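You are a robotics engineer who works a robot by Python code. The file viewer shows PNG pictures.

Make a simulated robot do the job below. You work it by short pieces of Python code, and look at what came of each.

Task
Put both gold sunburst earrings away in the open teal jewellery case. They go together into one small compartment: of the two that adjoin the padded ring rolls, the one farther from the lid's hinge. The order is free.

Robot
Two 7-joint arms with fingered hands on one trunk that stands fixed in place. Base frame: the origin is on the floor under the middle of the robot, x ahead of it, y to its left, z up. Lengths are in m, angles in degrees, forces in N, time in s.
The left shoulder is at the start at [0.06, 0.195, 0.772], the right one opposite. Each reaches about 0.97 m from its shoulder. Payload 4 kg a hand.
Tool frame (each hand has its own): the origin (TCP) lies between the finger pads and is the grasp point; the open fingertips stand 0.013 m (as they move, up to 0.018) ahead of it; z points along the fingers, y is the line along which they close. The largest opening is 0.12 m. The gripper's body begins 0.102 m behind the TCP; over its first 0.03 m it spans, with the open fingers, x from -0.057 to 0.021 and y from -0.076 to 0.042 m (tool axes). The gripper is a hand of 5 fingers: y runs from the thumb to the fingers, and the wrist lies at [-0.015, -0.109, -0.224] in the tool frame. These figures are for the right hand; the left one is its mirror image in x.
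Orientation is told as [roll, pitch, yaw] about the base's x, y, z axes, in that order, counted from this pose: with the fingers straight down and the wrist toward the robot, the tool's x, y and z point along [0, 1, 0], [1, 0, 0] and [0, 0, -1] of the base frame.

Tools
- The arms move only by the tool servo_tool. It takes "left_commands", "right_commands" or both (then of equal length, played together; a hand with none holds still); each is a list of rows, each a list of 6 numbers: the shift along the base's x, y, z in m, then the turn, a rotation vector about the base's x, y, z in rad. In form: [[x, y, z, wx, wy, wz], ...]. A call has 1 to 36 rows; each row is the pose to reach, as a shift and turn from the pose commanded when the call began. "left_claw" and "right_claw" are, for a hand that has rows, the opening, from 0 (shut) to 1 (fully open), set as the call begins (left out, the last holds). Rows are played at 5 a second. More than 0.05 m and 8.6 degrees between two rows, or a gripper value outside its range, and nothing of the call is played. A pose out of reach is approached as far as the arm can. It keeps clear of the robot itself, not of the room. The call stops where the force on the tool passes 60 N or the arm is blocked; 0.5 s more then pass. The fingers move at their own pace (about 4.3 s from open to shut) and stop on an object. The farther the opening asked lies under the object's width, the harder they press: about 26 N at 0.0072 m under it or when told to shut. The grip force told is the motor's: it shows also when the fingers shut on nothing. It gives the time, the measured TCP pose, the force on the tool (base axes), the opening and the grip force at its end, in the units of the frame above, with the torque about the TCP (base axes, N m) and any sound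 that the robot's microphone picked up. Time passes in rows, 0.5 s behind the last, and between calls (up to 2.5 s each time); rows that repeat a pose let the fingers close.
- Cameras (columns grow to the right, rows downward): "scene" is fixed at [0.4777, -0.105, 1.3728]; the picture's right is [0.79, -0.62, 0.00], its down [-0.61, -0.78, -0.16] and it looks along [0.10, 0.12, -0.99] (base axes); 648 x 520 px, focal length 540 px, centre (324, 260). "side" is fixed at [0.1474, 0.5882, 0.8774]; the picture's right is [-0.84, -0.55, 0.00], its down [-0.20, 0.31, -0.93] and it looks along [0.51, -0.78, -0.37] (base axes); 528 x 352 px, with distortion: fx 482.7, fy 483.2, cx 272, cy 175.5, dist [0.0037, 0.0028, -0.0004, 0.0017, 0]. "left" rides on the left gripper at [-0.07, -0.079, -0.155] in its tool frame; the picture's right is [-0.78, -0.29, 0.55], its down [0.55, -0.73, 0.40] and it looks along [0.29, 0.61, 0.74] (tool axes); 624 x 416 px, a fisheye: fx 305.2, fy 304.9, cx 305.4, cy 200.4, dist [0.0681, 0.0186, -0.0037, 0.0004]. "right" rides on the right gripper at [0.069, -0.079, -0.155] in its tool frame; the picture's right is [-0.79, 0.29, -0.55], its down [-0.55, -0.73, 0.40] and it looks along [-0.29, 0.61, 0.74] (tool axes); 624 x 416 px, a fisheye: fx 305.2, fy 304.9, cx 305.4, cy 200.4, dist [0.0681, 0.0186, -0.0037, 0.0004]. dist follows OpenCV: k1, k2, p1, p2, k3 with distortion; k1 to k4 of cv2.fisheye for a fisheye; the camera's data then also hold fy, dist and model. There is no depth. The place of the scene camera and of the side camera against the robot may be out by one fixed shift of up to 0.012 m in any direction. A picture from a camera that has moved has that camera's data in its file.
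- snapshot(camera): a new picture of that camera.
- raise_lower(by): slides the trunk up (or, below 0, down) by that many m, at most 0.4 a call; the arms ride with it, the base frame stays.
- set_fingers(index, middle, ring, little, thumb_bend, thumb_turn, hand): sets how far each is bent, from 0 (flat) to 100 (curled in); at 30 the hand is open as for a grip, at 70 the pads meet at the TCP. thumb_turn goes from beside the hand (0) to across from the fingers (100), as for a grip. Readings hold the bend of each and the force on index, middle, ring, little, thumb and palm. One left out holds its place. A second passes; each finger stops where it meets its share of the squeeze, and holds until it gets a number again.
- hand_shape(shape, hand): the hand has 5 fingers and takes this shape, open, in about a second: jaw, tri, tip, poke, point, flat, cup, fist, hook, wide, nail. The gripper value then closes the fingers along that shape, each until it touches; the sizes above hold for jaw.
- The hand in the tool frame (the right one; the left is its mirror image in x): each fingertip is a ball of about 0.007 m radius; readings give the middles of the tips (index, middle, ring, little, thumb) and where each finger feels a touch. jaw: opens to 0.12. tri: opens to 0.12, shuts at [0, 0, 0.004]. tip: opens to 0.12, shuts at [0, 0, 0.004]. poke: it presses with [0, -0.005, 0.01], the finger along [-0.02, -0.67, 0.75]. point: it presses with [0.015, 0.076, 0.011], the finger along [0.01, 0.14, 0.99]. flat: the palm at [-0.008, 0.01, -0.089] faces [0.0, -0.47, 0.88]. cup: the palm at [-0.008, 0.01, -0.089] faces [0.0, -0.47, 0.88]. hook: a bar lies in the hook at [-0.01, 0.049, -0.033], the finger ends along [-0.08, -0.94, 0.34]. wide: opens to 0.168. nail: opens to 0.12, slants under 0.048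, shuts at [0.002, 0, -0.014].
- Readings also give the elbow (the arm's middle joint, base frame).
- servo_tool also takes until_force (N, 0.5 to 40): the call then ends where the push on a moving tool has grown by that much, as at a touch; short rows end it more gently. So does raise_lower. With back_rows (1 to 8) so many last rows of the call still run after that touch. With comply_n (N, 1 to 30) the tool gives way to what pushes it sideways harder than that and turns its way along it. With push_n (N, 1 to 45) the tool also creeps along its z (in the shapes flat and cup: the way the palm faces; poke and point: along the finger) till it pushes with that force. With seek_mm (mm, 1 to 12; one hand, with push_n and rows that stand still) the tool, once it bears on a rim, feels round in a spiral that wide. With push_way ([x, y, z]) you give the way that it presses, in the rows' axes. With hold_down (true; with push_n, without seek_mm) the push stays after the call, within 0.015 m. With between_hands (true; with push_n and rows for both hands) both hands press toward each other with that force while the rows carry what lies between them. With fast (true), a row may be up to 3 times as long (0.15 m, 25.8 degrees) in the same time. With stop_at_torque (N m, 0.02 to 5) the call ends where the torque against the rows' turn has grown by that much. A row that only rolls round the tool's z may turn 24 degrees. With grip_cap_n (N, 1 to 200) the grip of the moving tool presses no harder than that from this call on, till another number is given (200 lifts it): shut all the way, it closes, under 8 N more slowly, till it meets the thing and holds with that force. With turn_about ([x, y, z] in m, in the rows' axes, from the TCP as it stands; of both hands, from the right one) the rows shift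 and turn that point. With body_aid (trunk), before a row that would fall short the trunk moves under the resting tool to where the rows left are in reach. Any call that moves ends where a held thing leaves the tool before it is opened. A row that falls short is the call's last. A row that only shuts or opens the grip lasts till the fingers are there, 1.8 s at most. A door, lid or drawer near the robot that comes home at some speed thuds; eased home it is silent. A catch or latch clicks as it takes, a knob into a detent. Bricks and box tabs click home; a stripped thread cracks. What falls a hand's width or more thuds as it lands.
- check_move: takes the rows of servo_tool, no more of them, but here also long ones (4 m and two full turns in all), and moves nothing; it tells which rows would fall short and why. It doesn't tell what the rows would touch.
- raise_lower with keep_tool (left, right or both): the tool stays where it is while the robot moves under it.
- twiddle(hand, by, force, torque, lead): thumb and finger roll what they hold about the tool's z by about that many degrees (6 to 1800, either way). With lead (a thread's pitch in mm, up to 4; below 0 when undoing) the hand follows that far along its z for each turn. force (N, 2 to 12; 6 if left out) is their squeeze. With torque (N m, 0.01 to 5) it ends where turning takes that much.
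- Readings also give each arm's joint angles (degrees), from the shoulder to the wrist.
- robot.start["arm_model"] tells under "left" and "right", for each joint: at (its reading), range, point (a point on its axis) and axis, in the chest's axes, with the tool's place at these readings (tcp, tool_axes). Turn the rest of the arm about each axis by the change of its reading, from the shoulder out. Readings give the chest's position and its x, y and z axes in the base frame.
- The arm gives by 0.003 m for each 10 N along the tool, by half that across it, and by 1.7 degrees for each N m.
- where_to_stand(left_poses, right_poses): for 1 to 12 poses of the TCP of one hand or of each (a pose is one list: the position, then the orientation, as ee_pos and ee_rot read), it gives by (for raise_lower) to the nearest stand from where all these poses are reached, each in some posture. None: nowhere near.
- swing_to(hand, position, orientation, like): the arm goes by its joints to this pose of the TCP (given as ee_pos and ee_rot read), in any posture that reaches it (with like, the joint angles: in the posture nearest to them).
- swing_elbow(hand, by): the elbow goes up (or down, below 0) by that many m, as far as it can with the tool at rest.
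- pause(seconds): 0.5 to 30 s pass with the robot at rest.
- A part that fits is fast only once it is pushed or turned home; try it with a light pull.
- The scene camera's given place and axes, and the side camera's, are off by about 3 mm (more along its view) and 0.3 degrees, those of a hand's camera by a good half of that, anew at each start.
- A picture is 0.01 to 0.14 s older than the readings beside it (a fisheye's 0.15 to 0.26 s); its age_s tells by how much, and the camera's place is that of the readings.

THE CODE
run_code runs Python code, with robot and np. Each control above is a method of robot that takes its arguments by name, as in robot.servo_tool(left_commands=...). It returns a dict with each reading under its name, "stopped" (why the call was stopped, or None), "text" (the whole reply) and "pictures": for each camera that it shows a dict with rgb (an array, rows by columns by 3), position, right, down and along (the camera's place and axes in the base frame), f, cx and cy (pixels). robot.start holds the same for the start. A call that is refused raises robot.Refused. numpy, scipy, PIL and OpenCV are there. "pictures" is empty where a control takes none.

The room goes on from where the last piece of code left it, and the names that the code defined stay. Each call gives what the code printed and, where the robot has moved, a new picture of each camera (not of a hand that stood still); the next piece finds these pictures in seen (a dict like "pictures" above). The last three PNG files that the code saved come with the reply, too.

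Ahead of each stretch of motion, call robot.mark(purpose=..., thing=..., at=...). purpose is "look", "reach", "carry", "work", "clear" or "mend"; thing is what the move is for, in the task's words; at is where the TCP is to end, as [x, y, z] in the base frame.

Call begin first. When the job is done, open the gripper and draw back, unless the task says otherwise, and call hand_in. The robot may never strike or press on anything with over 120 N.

Request:
begin()

```text
The code runs in /workdir/runs/start0.
time_s: 0.0
left_ee_pos: [0.6599, 0.2215, 0.7057]
left_ee_rot: [0.0, 0.0, 0.1]
left_contact_force: [-0.5, 0.2, 0.4]
left_wrist_torque: [-0.01, 0.0, 0.01]
left_grip_width: 0.1199
left_gripper_force: 0.1
left_shape: jaw
left_bend: [30.0, 30.0, 30.0, 30.0, 30.0, 97.0]
left_finger forces: [0.1, 0.1, 0.1, 0.0, 0.0, 0.0]
left_fingertips: [[-0.0056, 0.0662, 0.0047], [0.0106, 0.0673, 0.0049], [0.0279, 0.0678, -0.0003], [0.0426, 0.0684, -0.0184], [0.0001, -0.0669, 0.0011]]
left_joint angles: [-13.7, 20.8, -8.8, 108.6, -51.3, 21.8, 43.3]
left_elbow: [0.2174, 0.2707, 1.0831]
right_ee_pos: [0.6062, -0.3006, 0.6402]
right_ee_rot: [0.0, 0.2, 0.0]
right_contact_force: [0.5, -1.2, 0.0]
right_wrist_torque: [-0.01, 0.01, -0.04]
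right_grip_width: 0.1198
right_gripper_force: 0.0
right_shape: jaw
right_bend: [30.0, 30.0, 30.0, 30.0, 30.0, 97.0]
right_finger forces: [0.0, 0.0, 0.0, 0.0, 0.1, 0.0]
right_fingertips: [[0.0058, 0.0667, 0.0053], [-0.0111, 0.0667, 0.0047], [-0.0282, 0.0677, -0.0003], [-0.0425, 0.0686, -0.0173], [0.0, -0.0673, 0.0017]]
right_joint angles: [1.9, 16.2, -8.7, 122.7, -82.8, 7.5, 63.8]
right_elbow: [0.1918, -0.3192, 1.0774]
trunk travel left (down, up): [-0.194, 0.396]
chest position: [0.001, 0.0003, 0.773]
chest axes: [[1.0, -0.0002, -0.002], [0.0002, 1.0, 0.0002], [0.002, -0.0002, 1.0]]
at 0 s; pictures: scene, right, left, side
```

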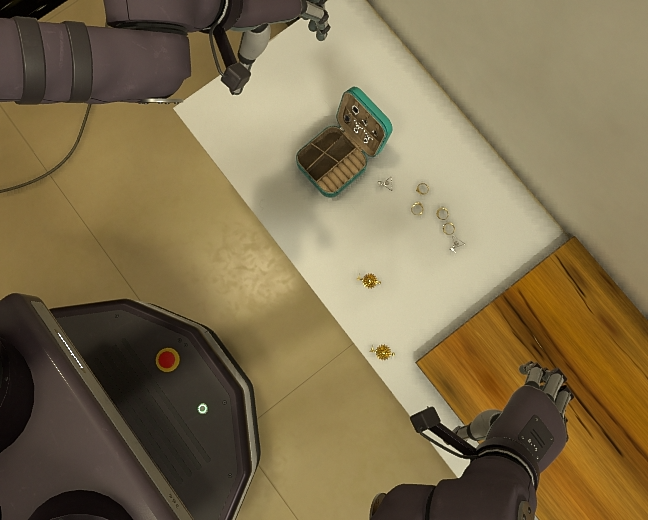

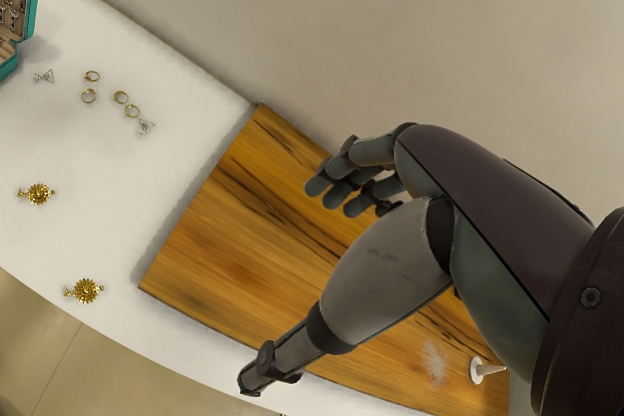

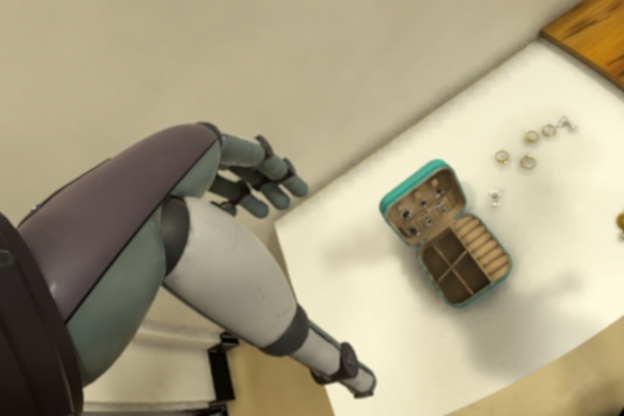

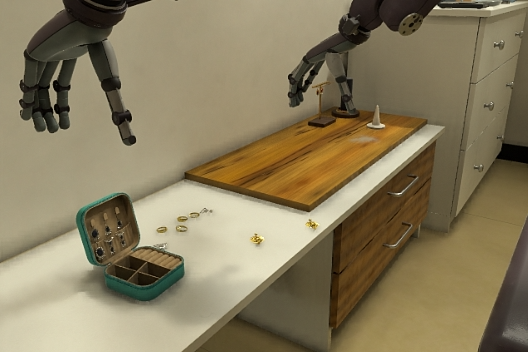

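```python
from PIL import Image
import cv2
P=robot.start['pictures']
for k,v in P.items():
    print(k,{a:(np.round(b,4).tolist() if a!='rgb' and not isinstance(b,str) else (b if a!='rgb' else b.shape)) for a,b in v.items()})
def crop(p,box,s,name):
    im=Image.fromarray(p['rgb']).crop(box); im=im.resize((im.width*s,im.height*s),Image.BICUBIC); im.save(name)
crop(P['scene'],(285,75,405,205),8,'a.png')
crop(P['scene'],(340,255,420,375),9,'b.png')
crop(P['right'],(0,165,130,320),7,'c.png')
print(robot.start.keys())
print(robot.start['arm_model'])
```

```text
scene {'position': [0.4777, -0.105, 1.3728], 'right': [0.7876, -0.6162, 0.0], 'down': [-0.6085, -0.7779, -0.1569], 'along': [0.0967, 0.1236, -0.9876], 'f': 539.8, 'cx': 324.0, 'cy': 260.0, 'age_s': 0.105, 'rgb': (520, 648, 3)}
right {'position': [0.5256, -0.2343, 0.7955], 'right': [0.2909, -0.7855, 0.5463], 'down': [-0.7357, -0.5488, -0.3972], 'along': [0.6117, -0.2863, -0.7375], 'f': 305.2, 'cx': 305.4, 'cy': 200.4, 'fy': 304.9, 'dist': [0.0681, 0.0186, -0.0037, 0.0004], 'model': 'fisheye', 'age_s': 0.188, 'rgb': (416, 624, 3)}
left {'position': [0.5808, 0.1509, 0.8612], 'right': [-0.2908, -0.7843, -0.548], 'down': [-0.7356, 0.5495, -0.3961], 'along': [0.6118, 0.288, -0.7368], 'f': 305.2, 'cx': 305.4, 'cy': 200.4, 'fy': 304.9, 'dist': [0.0681, 0.0186, -0.0037, 0.0004], 'model': 'fisheye', 'age_s': 0.211, 'rgb': (416, 624, 3)}
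side {'position': [0.1474, 0.5882, 0.8774], 'right': [-0.8364, -0.5482, 0.0], 'down': [-0.2015, 0.3074, -0.93], 'along': [0.5098, -0.7778, -0.3676], 'f': 482.7, 'cx': 272.0, 'cy': 175.5, 'fy': 483.2, 'dist': [0.0037, 0.0028, -0.0004, 0.0017, 0.0], 'model': 'radial', 'age_s': 0.108, 'rgb': (352, 528, 3)}
dict_keys(['stopped', 'text', 'time_s', 'left_ee_pos', 'left_ee_rot', 'left_contact_force', 'left_wrist_torque', 'left_grip_width', 'left_gripper_force', 'left_shape', 'left_bend', 'left_finger forces', 'left_fingertips', 'left_joint angles', 'left_elbow', 'right_ee_pos', 'right_ee_rot', 'right_contact_force', 'right_wrist_torque', 'right_grip_width', 'right_gripper_force', 'right_shape', 'right_bend', 'right_finger forces', 'right_fingertips', 'right_joint angles', 'right_elbow', 'trunk travel left (down, up)', 'chest position', 'chest axes', 'pictures', 'arm_model'])
{'left': {'at': [-13.75, 20.84, -8.76, 108.56, -51.29, 21.77, 43.35], 'range': [[-129.0, 129.0], [-84.0, 118.0], [-147.0, 147.0], [2.0, 147.0], [-164.0, 164.0], [-115.0, 115.0], [-172.0, 172.0]], 'point': [[0.0588, 0.1378, -0.1557], [0.0585, 0.1948, 0.0004], [0.0948, 0.2203, 0.0963], [0.2148, 0.2727, 0.3086], [0.3261, 0.2502, 0.2721], [0.5483, 0.2361, 0.1602], [0.5905, 0.2361, 0.1044]], 'axis': [[-0.0018, 0.3431, 0.9393], [0.2383, 0.9124, -0.3328], [-0.3439, -0.2413, -0.9075], [0.0972, 0.9521, -0.2899], [-0.7759, 0.2549, 0.577], [0.5471, 0.7273, 0.4144], [-0.6041, 0.0004, 0.7969]], 'slides': [False, False, False, False, False, False, False], 'tcp': [0.6575, 0.221, -0.0632], 'tool_axes': [[0.0002, 1.0, -0.0003], [1.0, -0.0002, 0.0029], [0.0029, -0.0004, -1.0]]}, 'right': {'at': [1.92, 16.24, -8.72, 122.69, -82.83, 7.51, 63.85], 'range': [[-129.0, 129.0], [-84.0, 118.0], [-147.0, 147.0], [2.0, 147.0], [-164.0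, 164.0], [-115.0, 115.0], [-172.0, 172.0]], 'point': [[0.0588, -0.1375, -0.1557], [0.0585, -0.1945, 0.0004], [0.0879, -0.2302, 0.0955], [0.1919, -0.3164, 0.3052], [0.2929, -0.3154, 0.2417], [0.4943, -0.3158, 0.0951], [0.5366, -0.3158, 0.0393]], 'axis': [[0.0018, 0.3427, -0.9395], [0.0328, 0.9389, 0.3426], [0.2778, -0.3378, 0.8993], [0.1779, 0.938, 0.2974], [0.6445, 0.1173, -0.7556], [-0.7156, 0.4406, -0.542], [0.6038, 0.0, -0.7972]], 'slides': [False, False, False, False, False, False, False], 'tcp': [0.6035, -0.3008, -0.1283], 'tool_axes': [[-0.0001, 1.0, -0.0001], [1.0, 0.0001, 0.0024], [0.0024, -0.0001, -1.0]]}}
at 0 s; pictures: a.png, b.png, c.png
```

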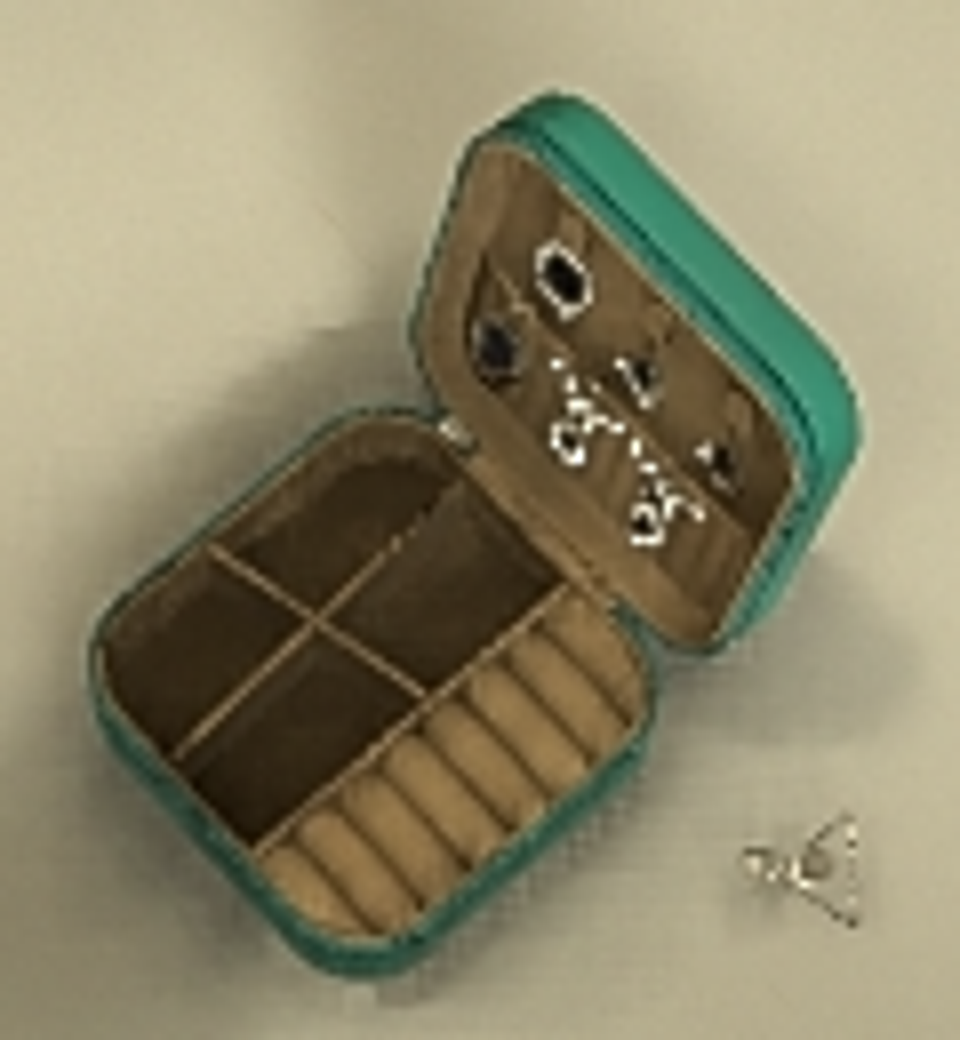

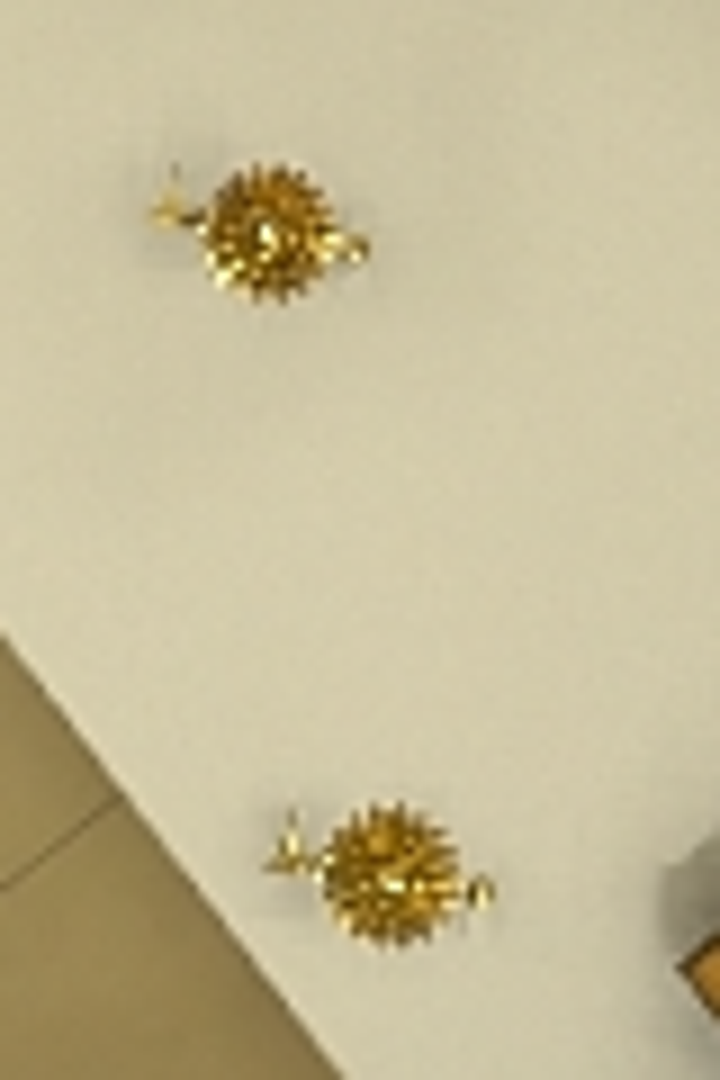

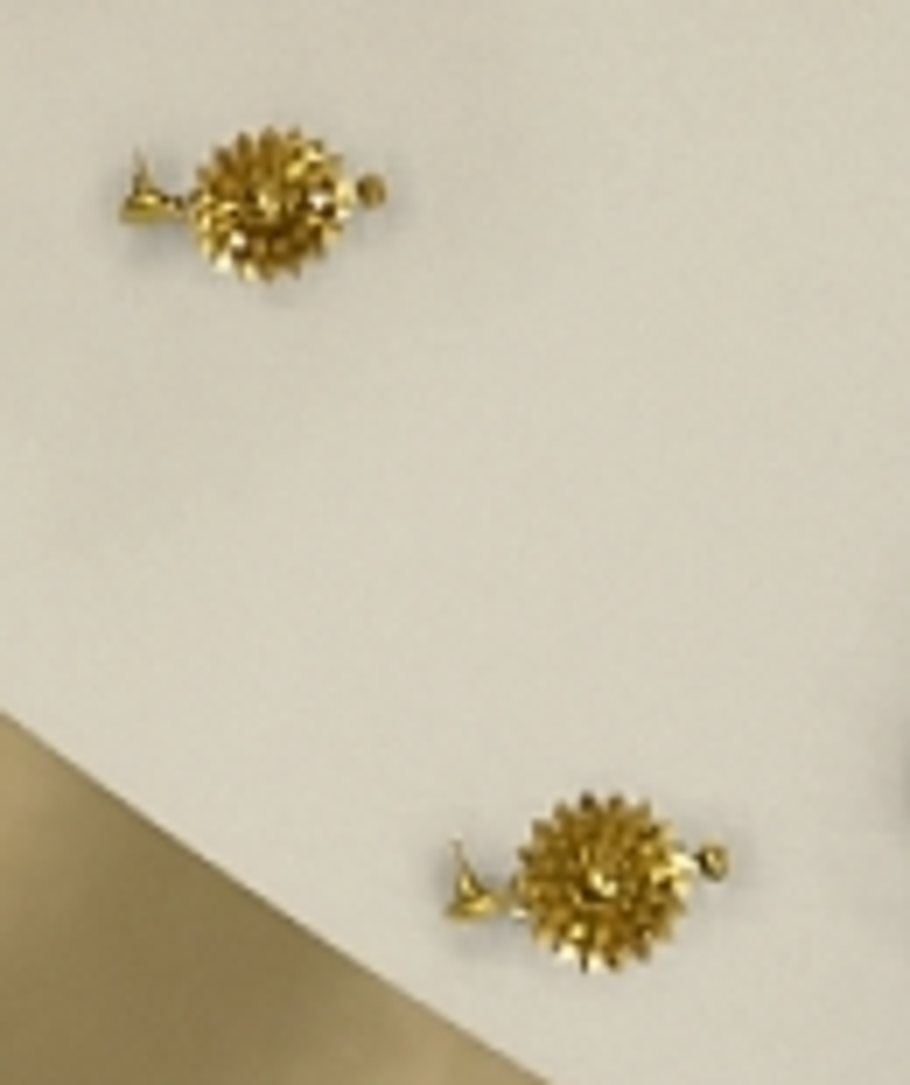

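```python
def ray(p,u,v):
    K=np.array([[p['f'],0,p['cx']],[0,p.get('fy',p['f']),p['cy']],[0,0,1.]])
    pt=np.array([[[u,v]]],float)
    m=p.get('model')
    if m=='fisheye': x,y=cv2.fisheye.undistortPoints(pt,K,np.array(p['dist'],float))[0,0]
    elif m=='radial': x,y=cv2.undistortPoints(pt,K,np.array(p['dist'],float))[0,0]
    else: x,y=(u-p['cx'])/p['f'],(v-p['cy'])/p['f']
    d=x*np.array(p['right'])+y*np.array(p['down'])+np.array(p['along'])
    return np.array(p['position'],float),d/np.linalg.norm(d)
def proj(p,X):
    X=np.atleast_2d(np.array(X,float))-np.array(p['position'])
    R=np.array([p['right'],p['down'],p['along']]); c=X@R.T
    K=np.array([[p['f'],0,p['cx']],[0,p.get('fy',p['f']),p['cy']],[0,0,1.]])
    m=p.get('model')
    if m=='fisheye': return cv2.fisheye.projectPoints(c[None],np.zeros(3),np.zeros(3),K,np.array(p['dist'],float))[0][0]
    return cv2.projectPoints(c,np.zeros(3),np.zeros(3),K,np.array(p.get('dist',[0,0,0,0,0]),float))[0][:,0]
def tri(obs):
    A=np.zeros((3,3));b=np.zeros(3);rs=[ray(*o) for o in obs]
    for o,d in rs:
        M=np.eye(3)-np.outer(d,d);A+=M;b+=M@o
    X=np.linalg.solve(A,b)
    return X,[np.linalg.norm(np.cross(X-o,d)) for o,d in rs]
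def onz(p,u,v,z):
    o,d=ray(p,u,v);return o+d*(z-o[2])/d[2]
crop(P['side'],(70,185,200,310),8,'a.png')
crop(P['side'],(235,205,335,260),10,'b.png')
crop(P['left'],(370,105,590,315),5,'c.png')
```

```text
at 0 s; pictures: a.png, b.png, c.png
```

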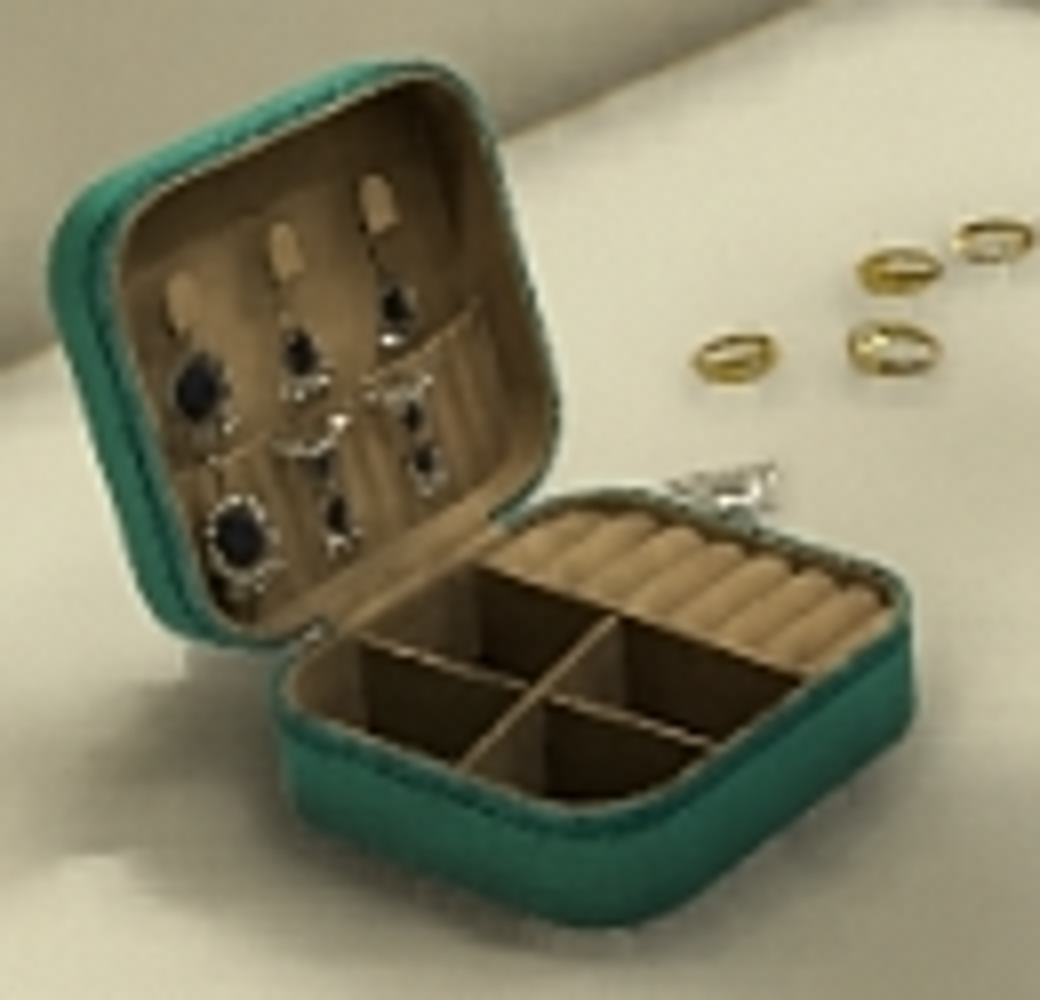

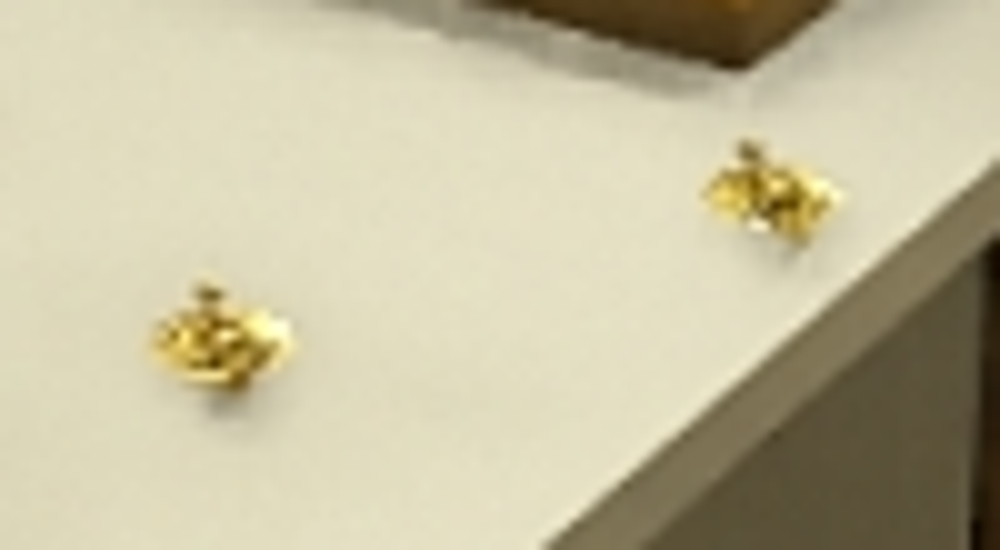

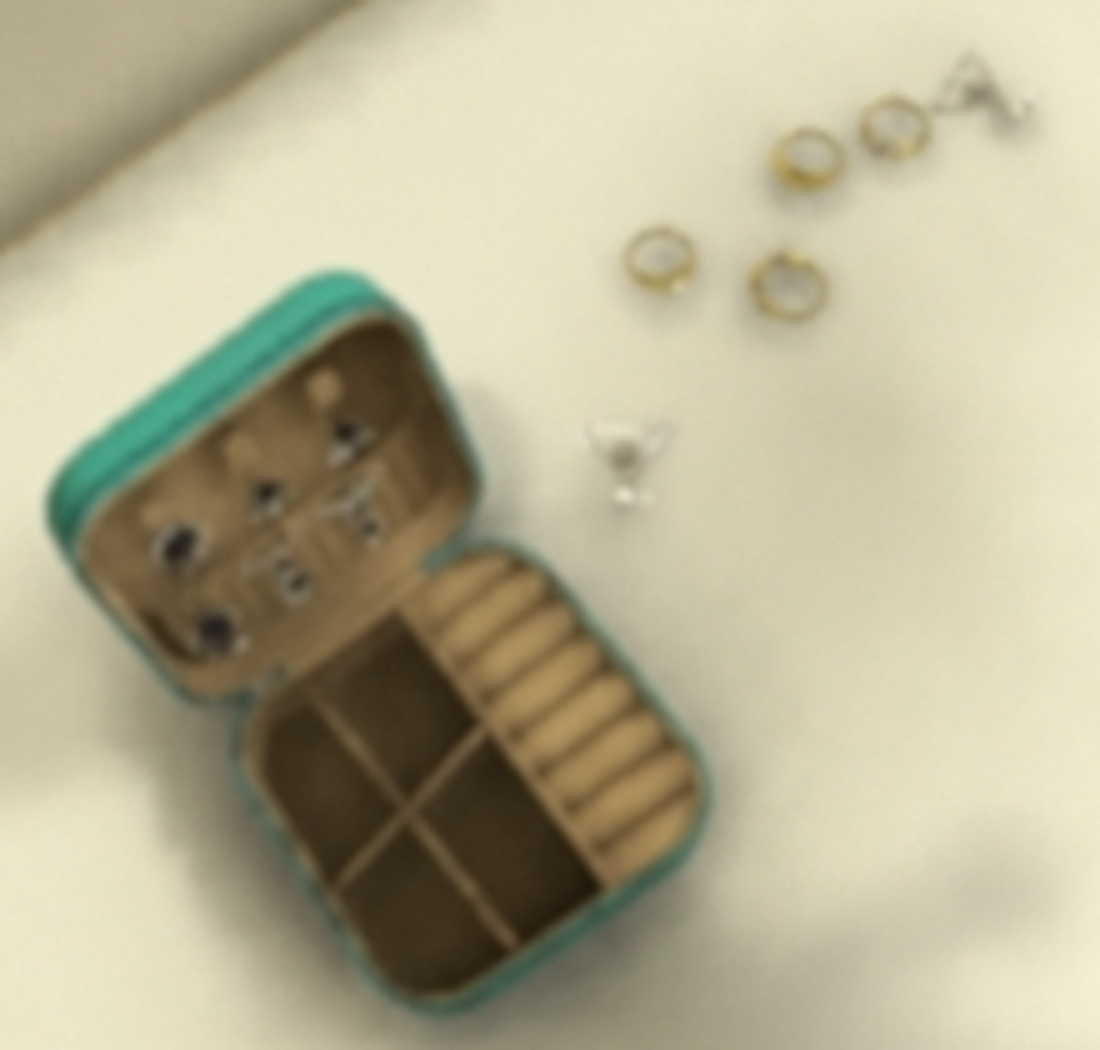

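```python
crop(P['right'],(0,0,180,150),6,'c.png')
crop(P['scene'],(370,165,480,265),8,'a.png')
crop(P['side'],(145,195,225,260),10,'b.png')
def cc(x0,y0,s): return lambda u,v:(x0+u/s-0.5,y0+v/s-0.5)
sA=cc(285,75,8); sB=cc(340,255,9); rC=cc(0,165,7); dA=cc(70,185,8); dB=cc(235,205,10); lC=cc(370,105,5)
obs={
'E1':{'scene':sB(270,234),'right':rC(270,204),'side':dB(222,345)},
'E2':{'scene':sB(392,875),'right':rC(603,881),'side':dB(772,198)},
'cross':{'scene':sA(316,622),'side':dA(535,693),'left':lC(407,812)},
'c_roll':{'scene':sA(427,697),'side':dA(618,614),'left':lC(488,722)},
'f_roll':{'scene':sA(254,853),'side':dA(808,677),'left':lC(607,886)},
'f_mid':{'scene':sA(172,763),'side':dA(715,746),'left':lC(515,946)},
'c_left':{'scene':sA(210,546),'side':dA(462,770),'left':lC(335,888)},
'h_roll':{'scene':sA(566,578),'side':dA(474,563),'left':lC(398,606)},
}
for k,o in obs.items():
    X,e=tri([(P[c],*uv) for c,uv in o.items()]);print(k,X.round(4),np.round(e,4))
    X,e=tri([(P[c],*uv) for c,uv in o.items() if c in('scene','side')]);print('    ',X.round(4),np.round(e,4))
```

```text
E1 [ 0.6119 -0.0682  0.4294] [0.0035 0.0031 0.0014]
     [ 0.6101 -0.0652  0.4329] [0. 0.]
E2 [ 0.5535 -0.1786  0.4298] [0.0035 0.0032 0.0014]
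     [ 0.5521 -0.1751  0.4327] [0.0008 0.0008]
cross [0.6858 0.1589 0.4575] [0.0029 0.0011 0.0029]
     [0.6852 0.1608 0.4579] [0.0015 0.0015]
c_roll [0.6943 0.1295 0.458 ] [0.0035 0.0016 0.0034]
     [0.6934 0.1317 0.4583] [0.0019 0.0019]
f_roll [0.6428 0.1259 0.4585] [0.0023 0.001  0.0028]
     [0.6423 0.1278 0.4587] [0.0006 0.0006]
f_mid [0.6415 0.1529 0.4579] [0.0028 0.001  0.0032]
     [0.6406 0.155  0.4585] [0.0009 0.0009]
c_left [0.6777 0.1856 0.458 ] [0.0044 0.0019 0.0038]
     [0.6765 0.1881 0.4589] [0.0025 0.0025]
h_roll [0.7351 0.1321 0.4579] [0.0036 0.0019 0.003 ]
     [0.7345 0.134  0.4581] [0.0023 0.0023]
at 0 s; pictures: c.png, a.png, b.png
```

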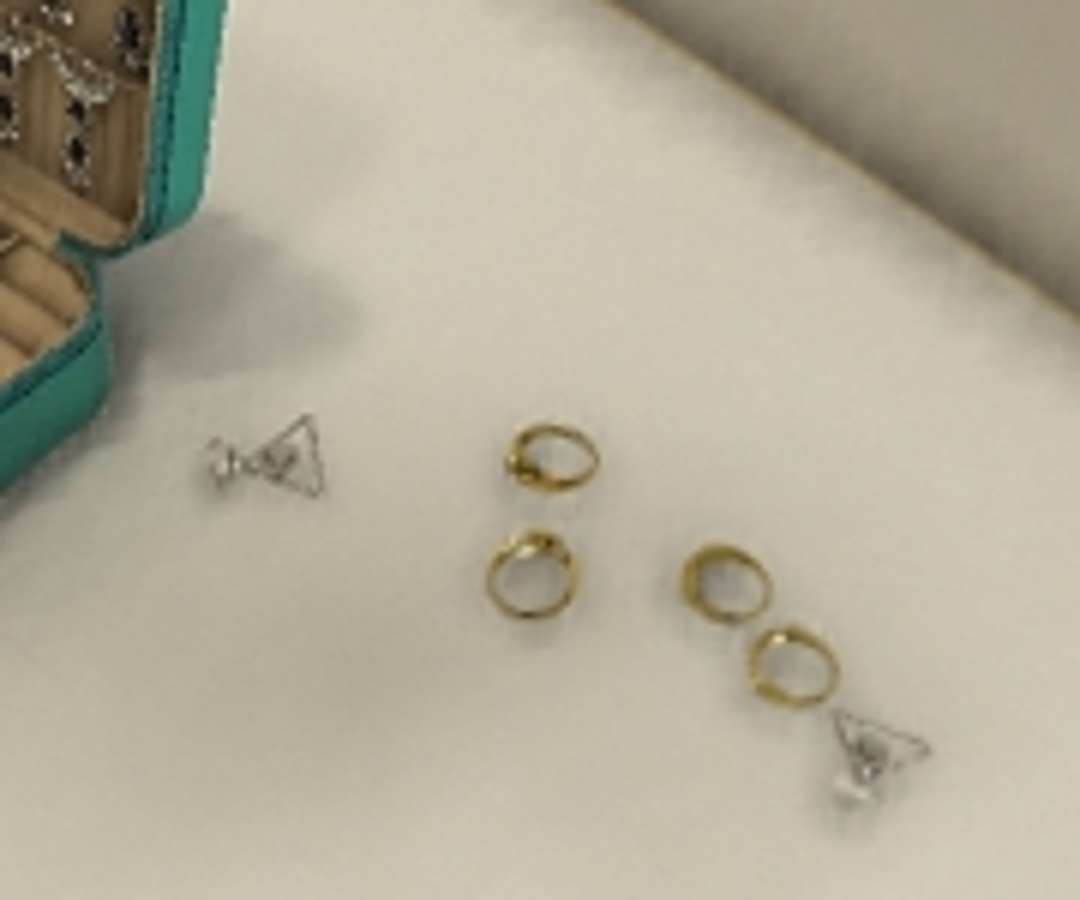

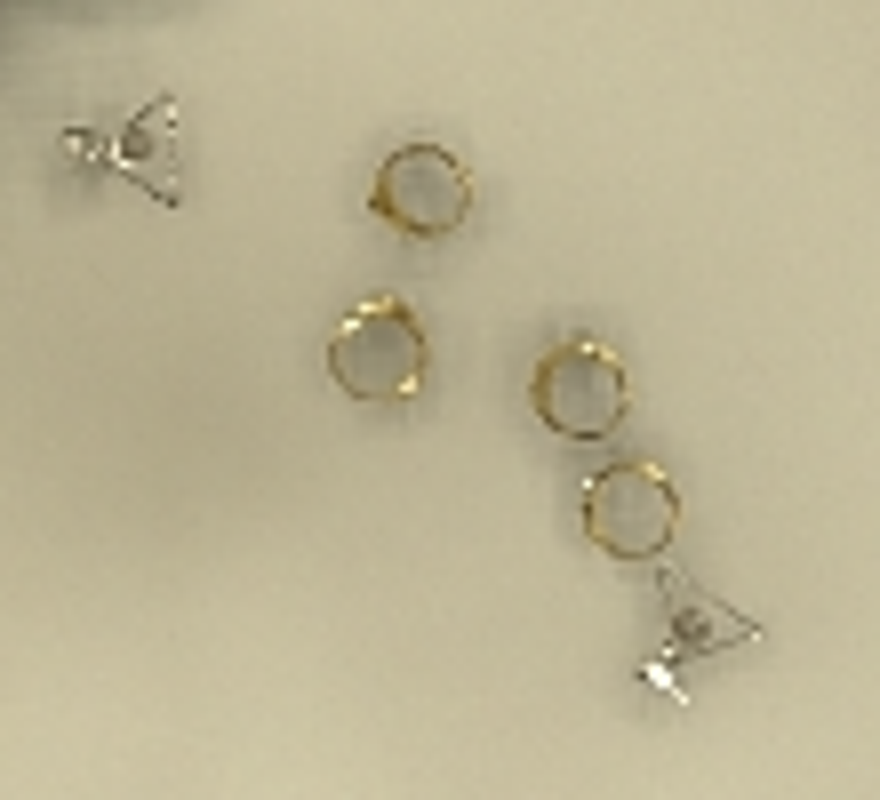

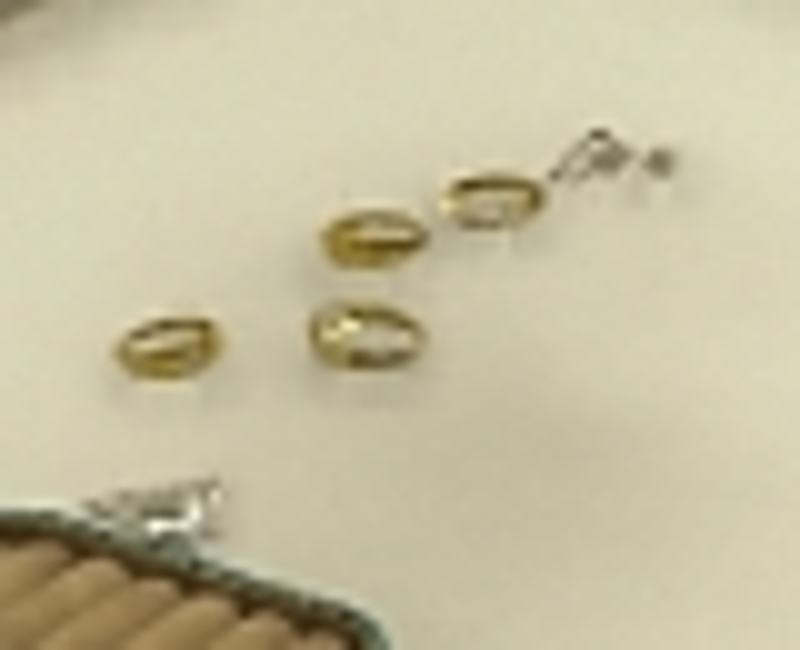

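```python
from scipy.optimize import least_squares
from scipy.spatial.transform import Rotation as Ro
rD=cc(0,0,6); sD=cc(370,165,8); dD=cc(145,195,10)
obs.update({
'r1':{'scene':sD(424,190),'right':rD(554,458),'side':dD(170,347),'left':lC(661,260)},
'r2':{'scene':sD(378,351),'right':rD(533,576),'side':dD(367,336),'left':lC(790,288)},
'r3':{'scene':sD(581,390),'right':rD(727,584),'side':dD(373,239),'left':lC(809,159)},
'r4':{'scene':sD(632,509),'right':rD(793,667),'side':dD(493,201),'left':lC(896,128)},
't1':{'scene':sD(135,143),'right':rD(280,460),'left':lC(625,455)},
't2':{'scene':sD(692,627),'right':rD(869,756),'side':dD(607,158),'left':lC(977,95)},
})
def adj(p,x):
    q=dict(p);R=Ro.from_rotvec(x[3:6]).as_matrix()
    q['position']=np.array(p['position'])+x[:3]
    for a in('right','down','along'): q[a]=R@np.array(p[a])
    return q
names=list(obs);cams=['scene','side','right','left']
X0=np.array([tri([(P[c],*uv) for c,uv in obs[k].items()])[0] for k in names])
def camsof(x):
    Q={}
    for i,c in enumerate(cams):
        y=x[3+6*i:9+6*i].copy()
        if i<2:y[:3]+=x[:3]
        Q[c]=adj(P[c],y)
    return Q
def res(x):
    Q=camsof(x);r=list(x[:3]/0.006)
    for i,c in enumerate(cams):
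        s=1 if i<2 else .55
        r+=list(x[3+6*i:6+6*i]/(0.0025*s))+list(x[6+6*i:9+6*i]/(np.radians(.22)*s))
    Xs=x[27:].reshape(-1,3)
    for k,X in zip(names,Xs):
        for c,uv in obs[k].items(): r+=list((proj(Q[c],X)[0]-uv)/0.35)
    return np.array(r)
s=least_squares(res,np.r_[np.zeros(27),X0.ravel()],x_scale=0.003)
print(s.cost,s.x[:3].round(4));print(s.x[3:27].reshape(4,6).round(4))
cov=np.linalg.inv(s.jac.T@s.jac);sd=np.sqrt(np.diag(cov))
Q=camsof(s.x);pts={}
for k,X,e in zip(names,s.x[27:].reshape(-1,3),sd[27:].reshape(-1,3)):pts[k]=X;print(k,X.round(4),e.round(4))
for nm,a,b in [('stud1',sB(168,212),rC(143,207)),('bead1',sB(355,249),rC(371,189)),('post1',sB(176,165),rC(138,152)),('stud2',sB(287,857),rC(470,902)),('bead2',sB(480,891),rC(712,860)),('post2',sB(295,812),rC(455,842))]:
    X,e=tri([(Q['scene'],*a),(Q['right'],*b)]);print(nm,X.round(4),np.round(e,4),onz(Q['right'],*b,pts['E1'][2]).round(4))
print(np.linalg.norm(onz(Q['scene'],*sB(270,163),.43)-onz(Q['scene'],*sB(270,306),.43)))
```

```text
18.59744349155751 [-0.     -0.0007 -0.0041]
[[ 0.0016 -0.0011 -0.0031 -0.0048 -0.0012  0.0031]
 [-0.0016  0.001   0.0024  0.0015 -0.0031 -0.0022]
 [-0.     -0.0002 -0.0003 -0.0002  0.0005 -0.0011]
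 [ 0.      0.0002  0.0005 -0.0008 -0.0002  0.0002]]
E1 [ 0.6126 -0.0712  0.4277] [0.0012 0.0012 0.0022]
E2 [ 0.5543 -0.1816  0.4272] [0.0012 0.0013 0.0024]
cross [0.6875 0.1558 0.453 ] [0.0013 0.0014 0.0021]
c_roll [0.6962 0.126  0.4533] [0.0014 0.0013 0.0021]
f_roll [0.6443 0.1225 0.4537] [0.0013 0.0013 0.002 ]
f_mid [0.6431 0.1496 0.4531] [0.0013 0.0014 0.002 ]
c_left [0.6793 0.1824 0.4534] [0.0013 0.0014 0.0021]
h_roll [0.7371 0.1288 0.4536] [0.0015 0.0014 0.0021]
r1 [0.7911 0.0009 0.4296] [0.0016 0.0012 0.0021]
r2 [ 0.7593 -0.022   0.4308] [0.0015 0.0012 0.0021]
r3 [ 0.7897 -0.0561  0.4298] [0.0016 0.0012 0.0022]
r4 [ 0.7813 -0.0837  0.4296] [0.0016 0.0012 0.0022]
t1 [0.747  0.0484 0.4281] [0.0015 0.0013 0.0022]
t2 [ 0.7746 -0.1122  0.4283] [0.0016 0.0012 0.0022]
stud1 [ 0.5992 -0.0557  0.4296] [0. 0.] [ 0.5995 -0.0547  0.4277]
bead1 [ 0.6238 -0.0837  0.4297] [0.0005 0.0005] [ 0.6248 -0.083   0.4277]
post1 [ 0.6056 -0.0495  0.4318] [0.0003 0.0003] [ 0.6062 -0.0473  0.4277]
stud2 [ 0.5406 -0.1664  0.4279] [0.0001 0.0001] [ 0.5406 -0.1664  0.4277]
bead2 [ 0.5659 -0.1941  0.4264] [0.0002 0.0002] [ 0.5659 -0.1943  0.4277]
post2 [ 0.5467 -0.1605  0.4328] [0. 0.] [ 0.547  -0.1594  0.4277]
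0.02788890104235332
at 0 s; pictures: none, as the robot has not moved
```

```python
from PIL import ImageDraw
def rect(p,c,z,half=0.04,ppm=10000,grid=0.01,rgb=None):
    # top view: up = +x, left = +y
    n=int(2*half*ppm);i,j=np.mgrid[0:n,0:n]
    X=np.stack([c[0]+half-(i+.5)/ppm,c[1]+half-(j+.5)/ppm,np.full(i.shape,z)],-1).reshape(-1,3)
    uv=proj(p,X).reshape(n,n,2).astype(np.float32)
    src=p['rgb'] if rgb is None else rgb
    im=Image.fromarray(cv2.remap(src,uv[...,0],uv[...,1],cv2.INTER_CUBIC));d=ImageDraw.Draw(im)
    xs=np.arange(np.ceil((c[0]-half)/grid),np.floor((c[0]+half)/grid)+1)*grid
    ys=np.arange(np.ceil((c[1]-half)/grid),np.floor((c[1]+half)/grid)+1)*grid
    for x in xs:
        v=(c[0]+half-x)*ppm;d.text((2,v-5),'%.3f'%x,fill=(255,0,0))
        for y in ys:
            u=(c[1]+half-y)*ppm;d.line([u-4,v,u+4,v],fill=(0,120,255));d.line([u,v-4,u,v+4],fill=(0,120,255))
    for y in ys:d.text(((c[1]+half-y)*ppm-14,2),'%.3f'%y,fill=(255,0,0))
    return im
def hcat(ims,name):
    W=sum(i.width for i in ims);H=max(i.height for i in ims);o=Image.new('RGB',(W,H));x=0
    for i in ims:o.paste(i,(x,0));x+=i.width
    o.save(name)
hcat([rect(Q[c],(0.668,0.138),0.4535) for c in('scene','left')],'a.png')
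hcat([rect(Q[c],pts['E2'],0.4275,0.03) for c in('scene','right')],'b.png')
hcat([rect(Q[c],pts['E1'],0.4275,0.03) for c in('scene','right')],'c.png')
print(robot.where_to_stand(right_poses=[[0.6126,-0.0712,0.43,0,0,42],[0.5543,-0.1816,0.43,0,0,42],[0.667,0.138,0.46,0,0,95],[0.667,0.138,0.52,0,0,95]])['text'])
```

```text
by: 0.0
at 0 s; pictures: scene, side, a.png, b.png, c.png
```

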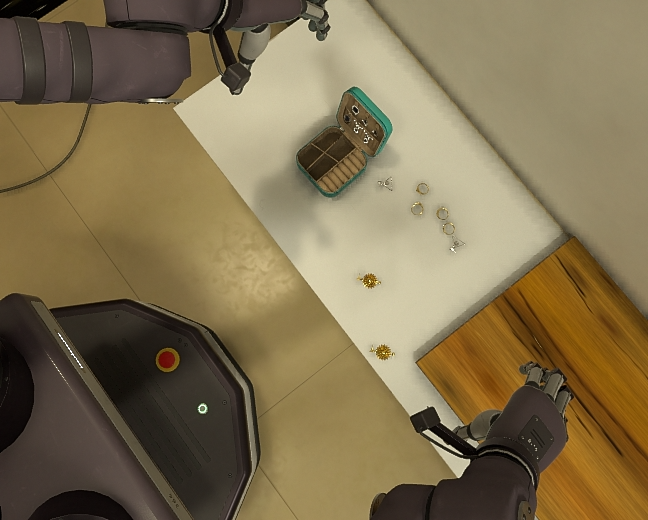

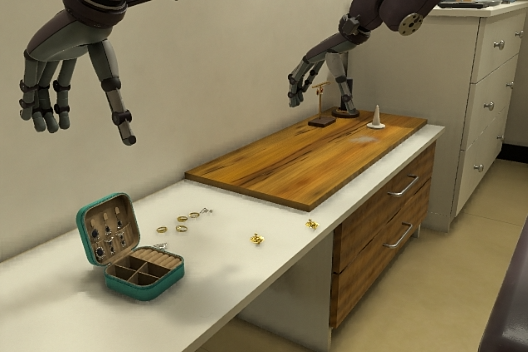

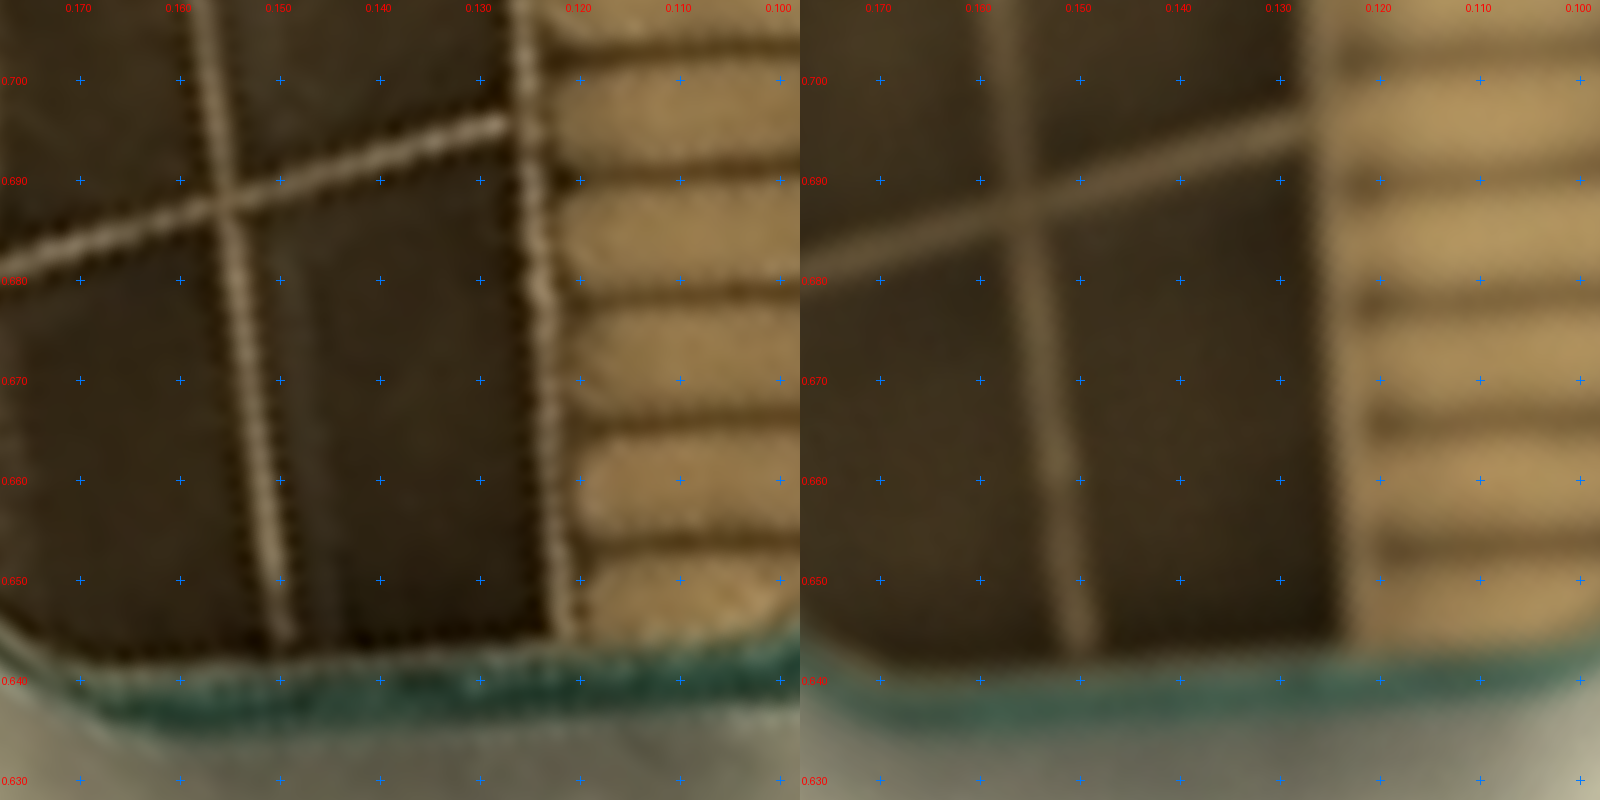

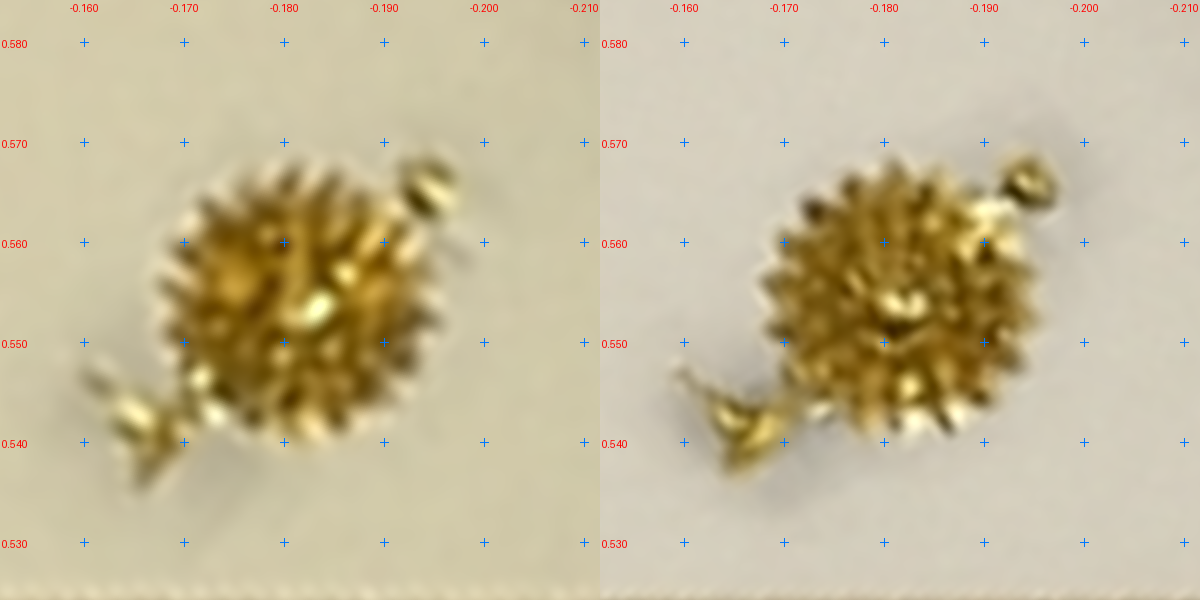

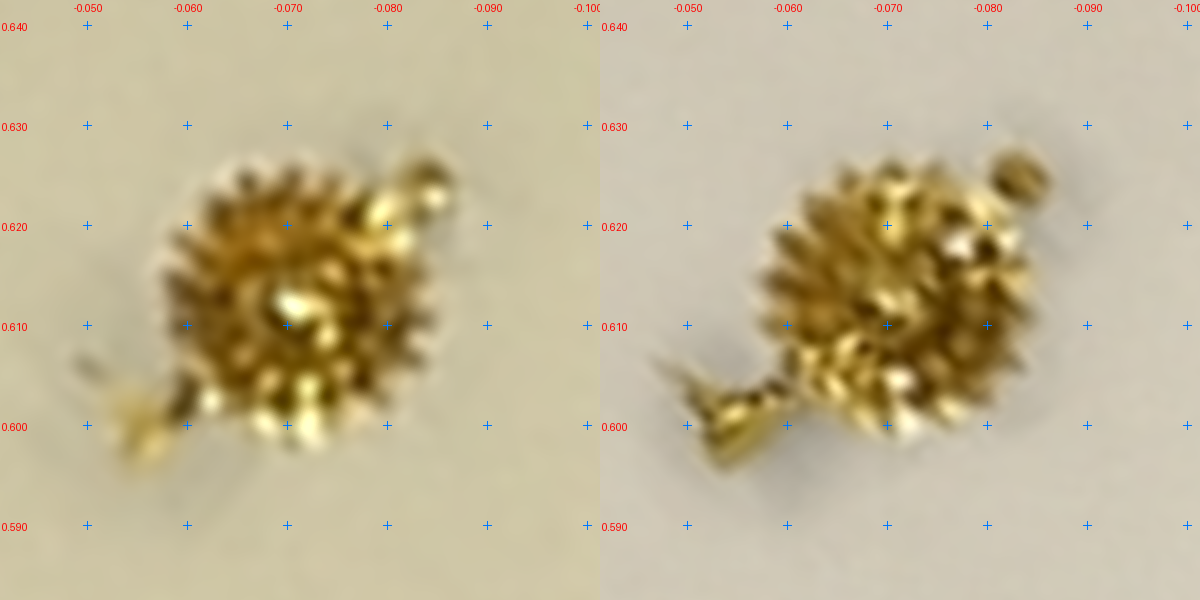

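```python
R0=np.array([[0,1,0],[1,0,0],[0,0,-1.]]).T
def Rt(rot): return Ro.from_euler('xyz',rot,degrees=True).as_matrix()@R0
p0=np.array(robot.start['right_ee_pos']);r0=np.array(robot.start['right_ee_rot'])
def row(p,rot,p0,r0): return list(np.array(p)-p0)+list(Ro.from_matrix(Rt(rot)@Rt(r0).T).as_rotvec())
way=[([0.5543,-0.1816,0.47],[0,0,42]),([0.5543,-0.1816,0.42],[0,0,42]),([0.5543,-0.1816,0.48],[0,0,42]),([0.667,0.138,0.49],[0,0,95]),([0.667,0.138,0.45],[0,0,95]),([0.667,0.138,0.49],[0,0,95]),([0.6126,-0.0712,0.47],[0,0,42]),([0.6126,-0.0712,0.42],[0,0,42])]
print(robot.check_move(right_commands=[row(p,r,p0,r0) for p,r in way])['text'])
robot.mark(purpose='reach',thing='gold sunburst earring',at=[0.5543,-0.1816,0.425])
r=robot.hand_shape(shape='nail',hand='right');print(r['text'])
```

```text
every row is in reach
right fingertips at the last pose, as now bent (base frame): [[0.657, -0.022, 0.416], [0.669, -0.035, 0.416], [0.681, -0.047, 0.421], [0.692, -0.057, 0.439], [0.562, -0.116, 0.419]]
time_s: 0.9
left_ee_pos: [0.6601, 0.2212, 0.7056]
left_ee_rot: [0.0, 0.0, 0.1]
left_contact_force: [0.3, 0.6, -0.4]
left_wrist_torque: [-0.01, 0.03, -0.03]
left_grip_width: 0.1199
left_gripper_force: 0.0
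left_shape: jaw
left_bend: [30.0, 30.0, 30.0, 30.0, 30.0, 97.0]
left_finger forces: [0.0, 0.0, 0.1, 0.0, 0.0, 0.0]
left_fingertips: [[-0.0056, 0.0662, 0.0047], [0.0106, 0.0673, 0.0049], [0.0279, 0.0678, -0.0003], [0.0426, 0.0684, -0.0184], [0.0001, -0.0669, 0.0011]]
left_joint angles: [-13.6, 20.8, -8.6, 108.5, -51.1, 21.9, 43.1]
left_elbow: [0.2164, 0.2738, 1.0791]
right_ee_pos: [0.6062, -0.3002, 0.6406]
right_ee_rot: [0.0, 0.2, 0.0]
right_contact_force: [-0.1, -0.6, 0.1]
right_wrist_torque: [0.01, -0.03, -0.02]
right_grip_width: 0.1198
right_gripper_force: 0.0
right_shape: nail
right_bend: [30.0, 92.0, 92.0, 92.0, 30.0, 97.0]
right_finger forces: [0.1, 0.0, 0.0, 0.0, 0.0, 0.0]
right_fingertips: [[0.0005, 0.0666, 0.0051], [-0.0085, -0.0062, -0.0543], [-0.0235, -0.0113, -0.0603], [-0.0383, -0.0114, -0.0675], [0.0009, -0.067, 0.0015]]
right_joint angles: [2.0, 16.2, -8.5, 122.7, -82.4, 7.7, 63.5]
right_elbow: [0.1918, -0.3192, 1.0774]
trunk travel left (down, up): [-0.194, 0.396]
chest position: [0.001, 0.0003, 0.773]
chest axes: [[1.0, 0.0, -0.0019], [0.0, 1.0, 0.0002], [0.0019, -0.0002, 1.0]]
at 1 s; pictures: scene, side
```

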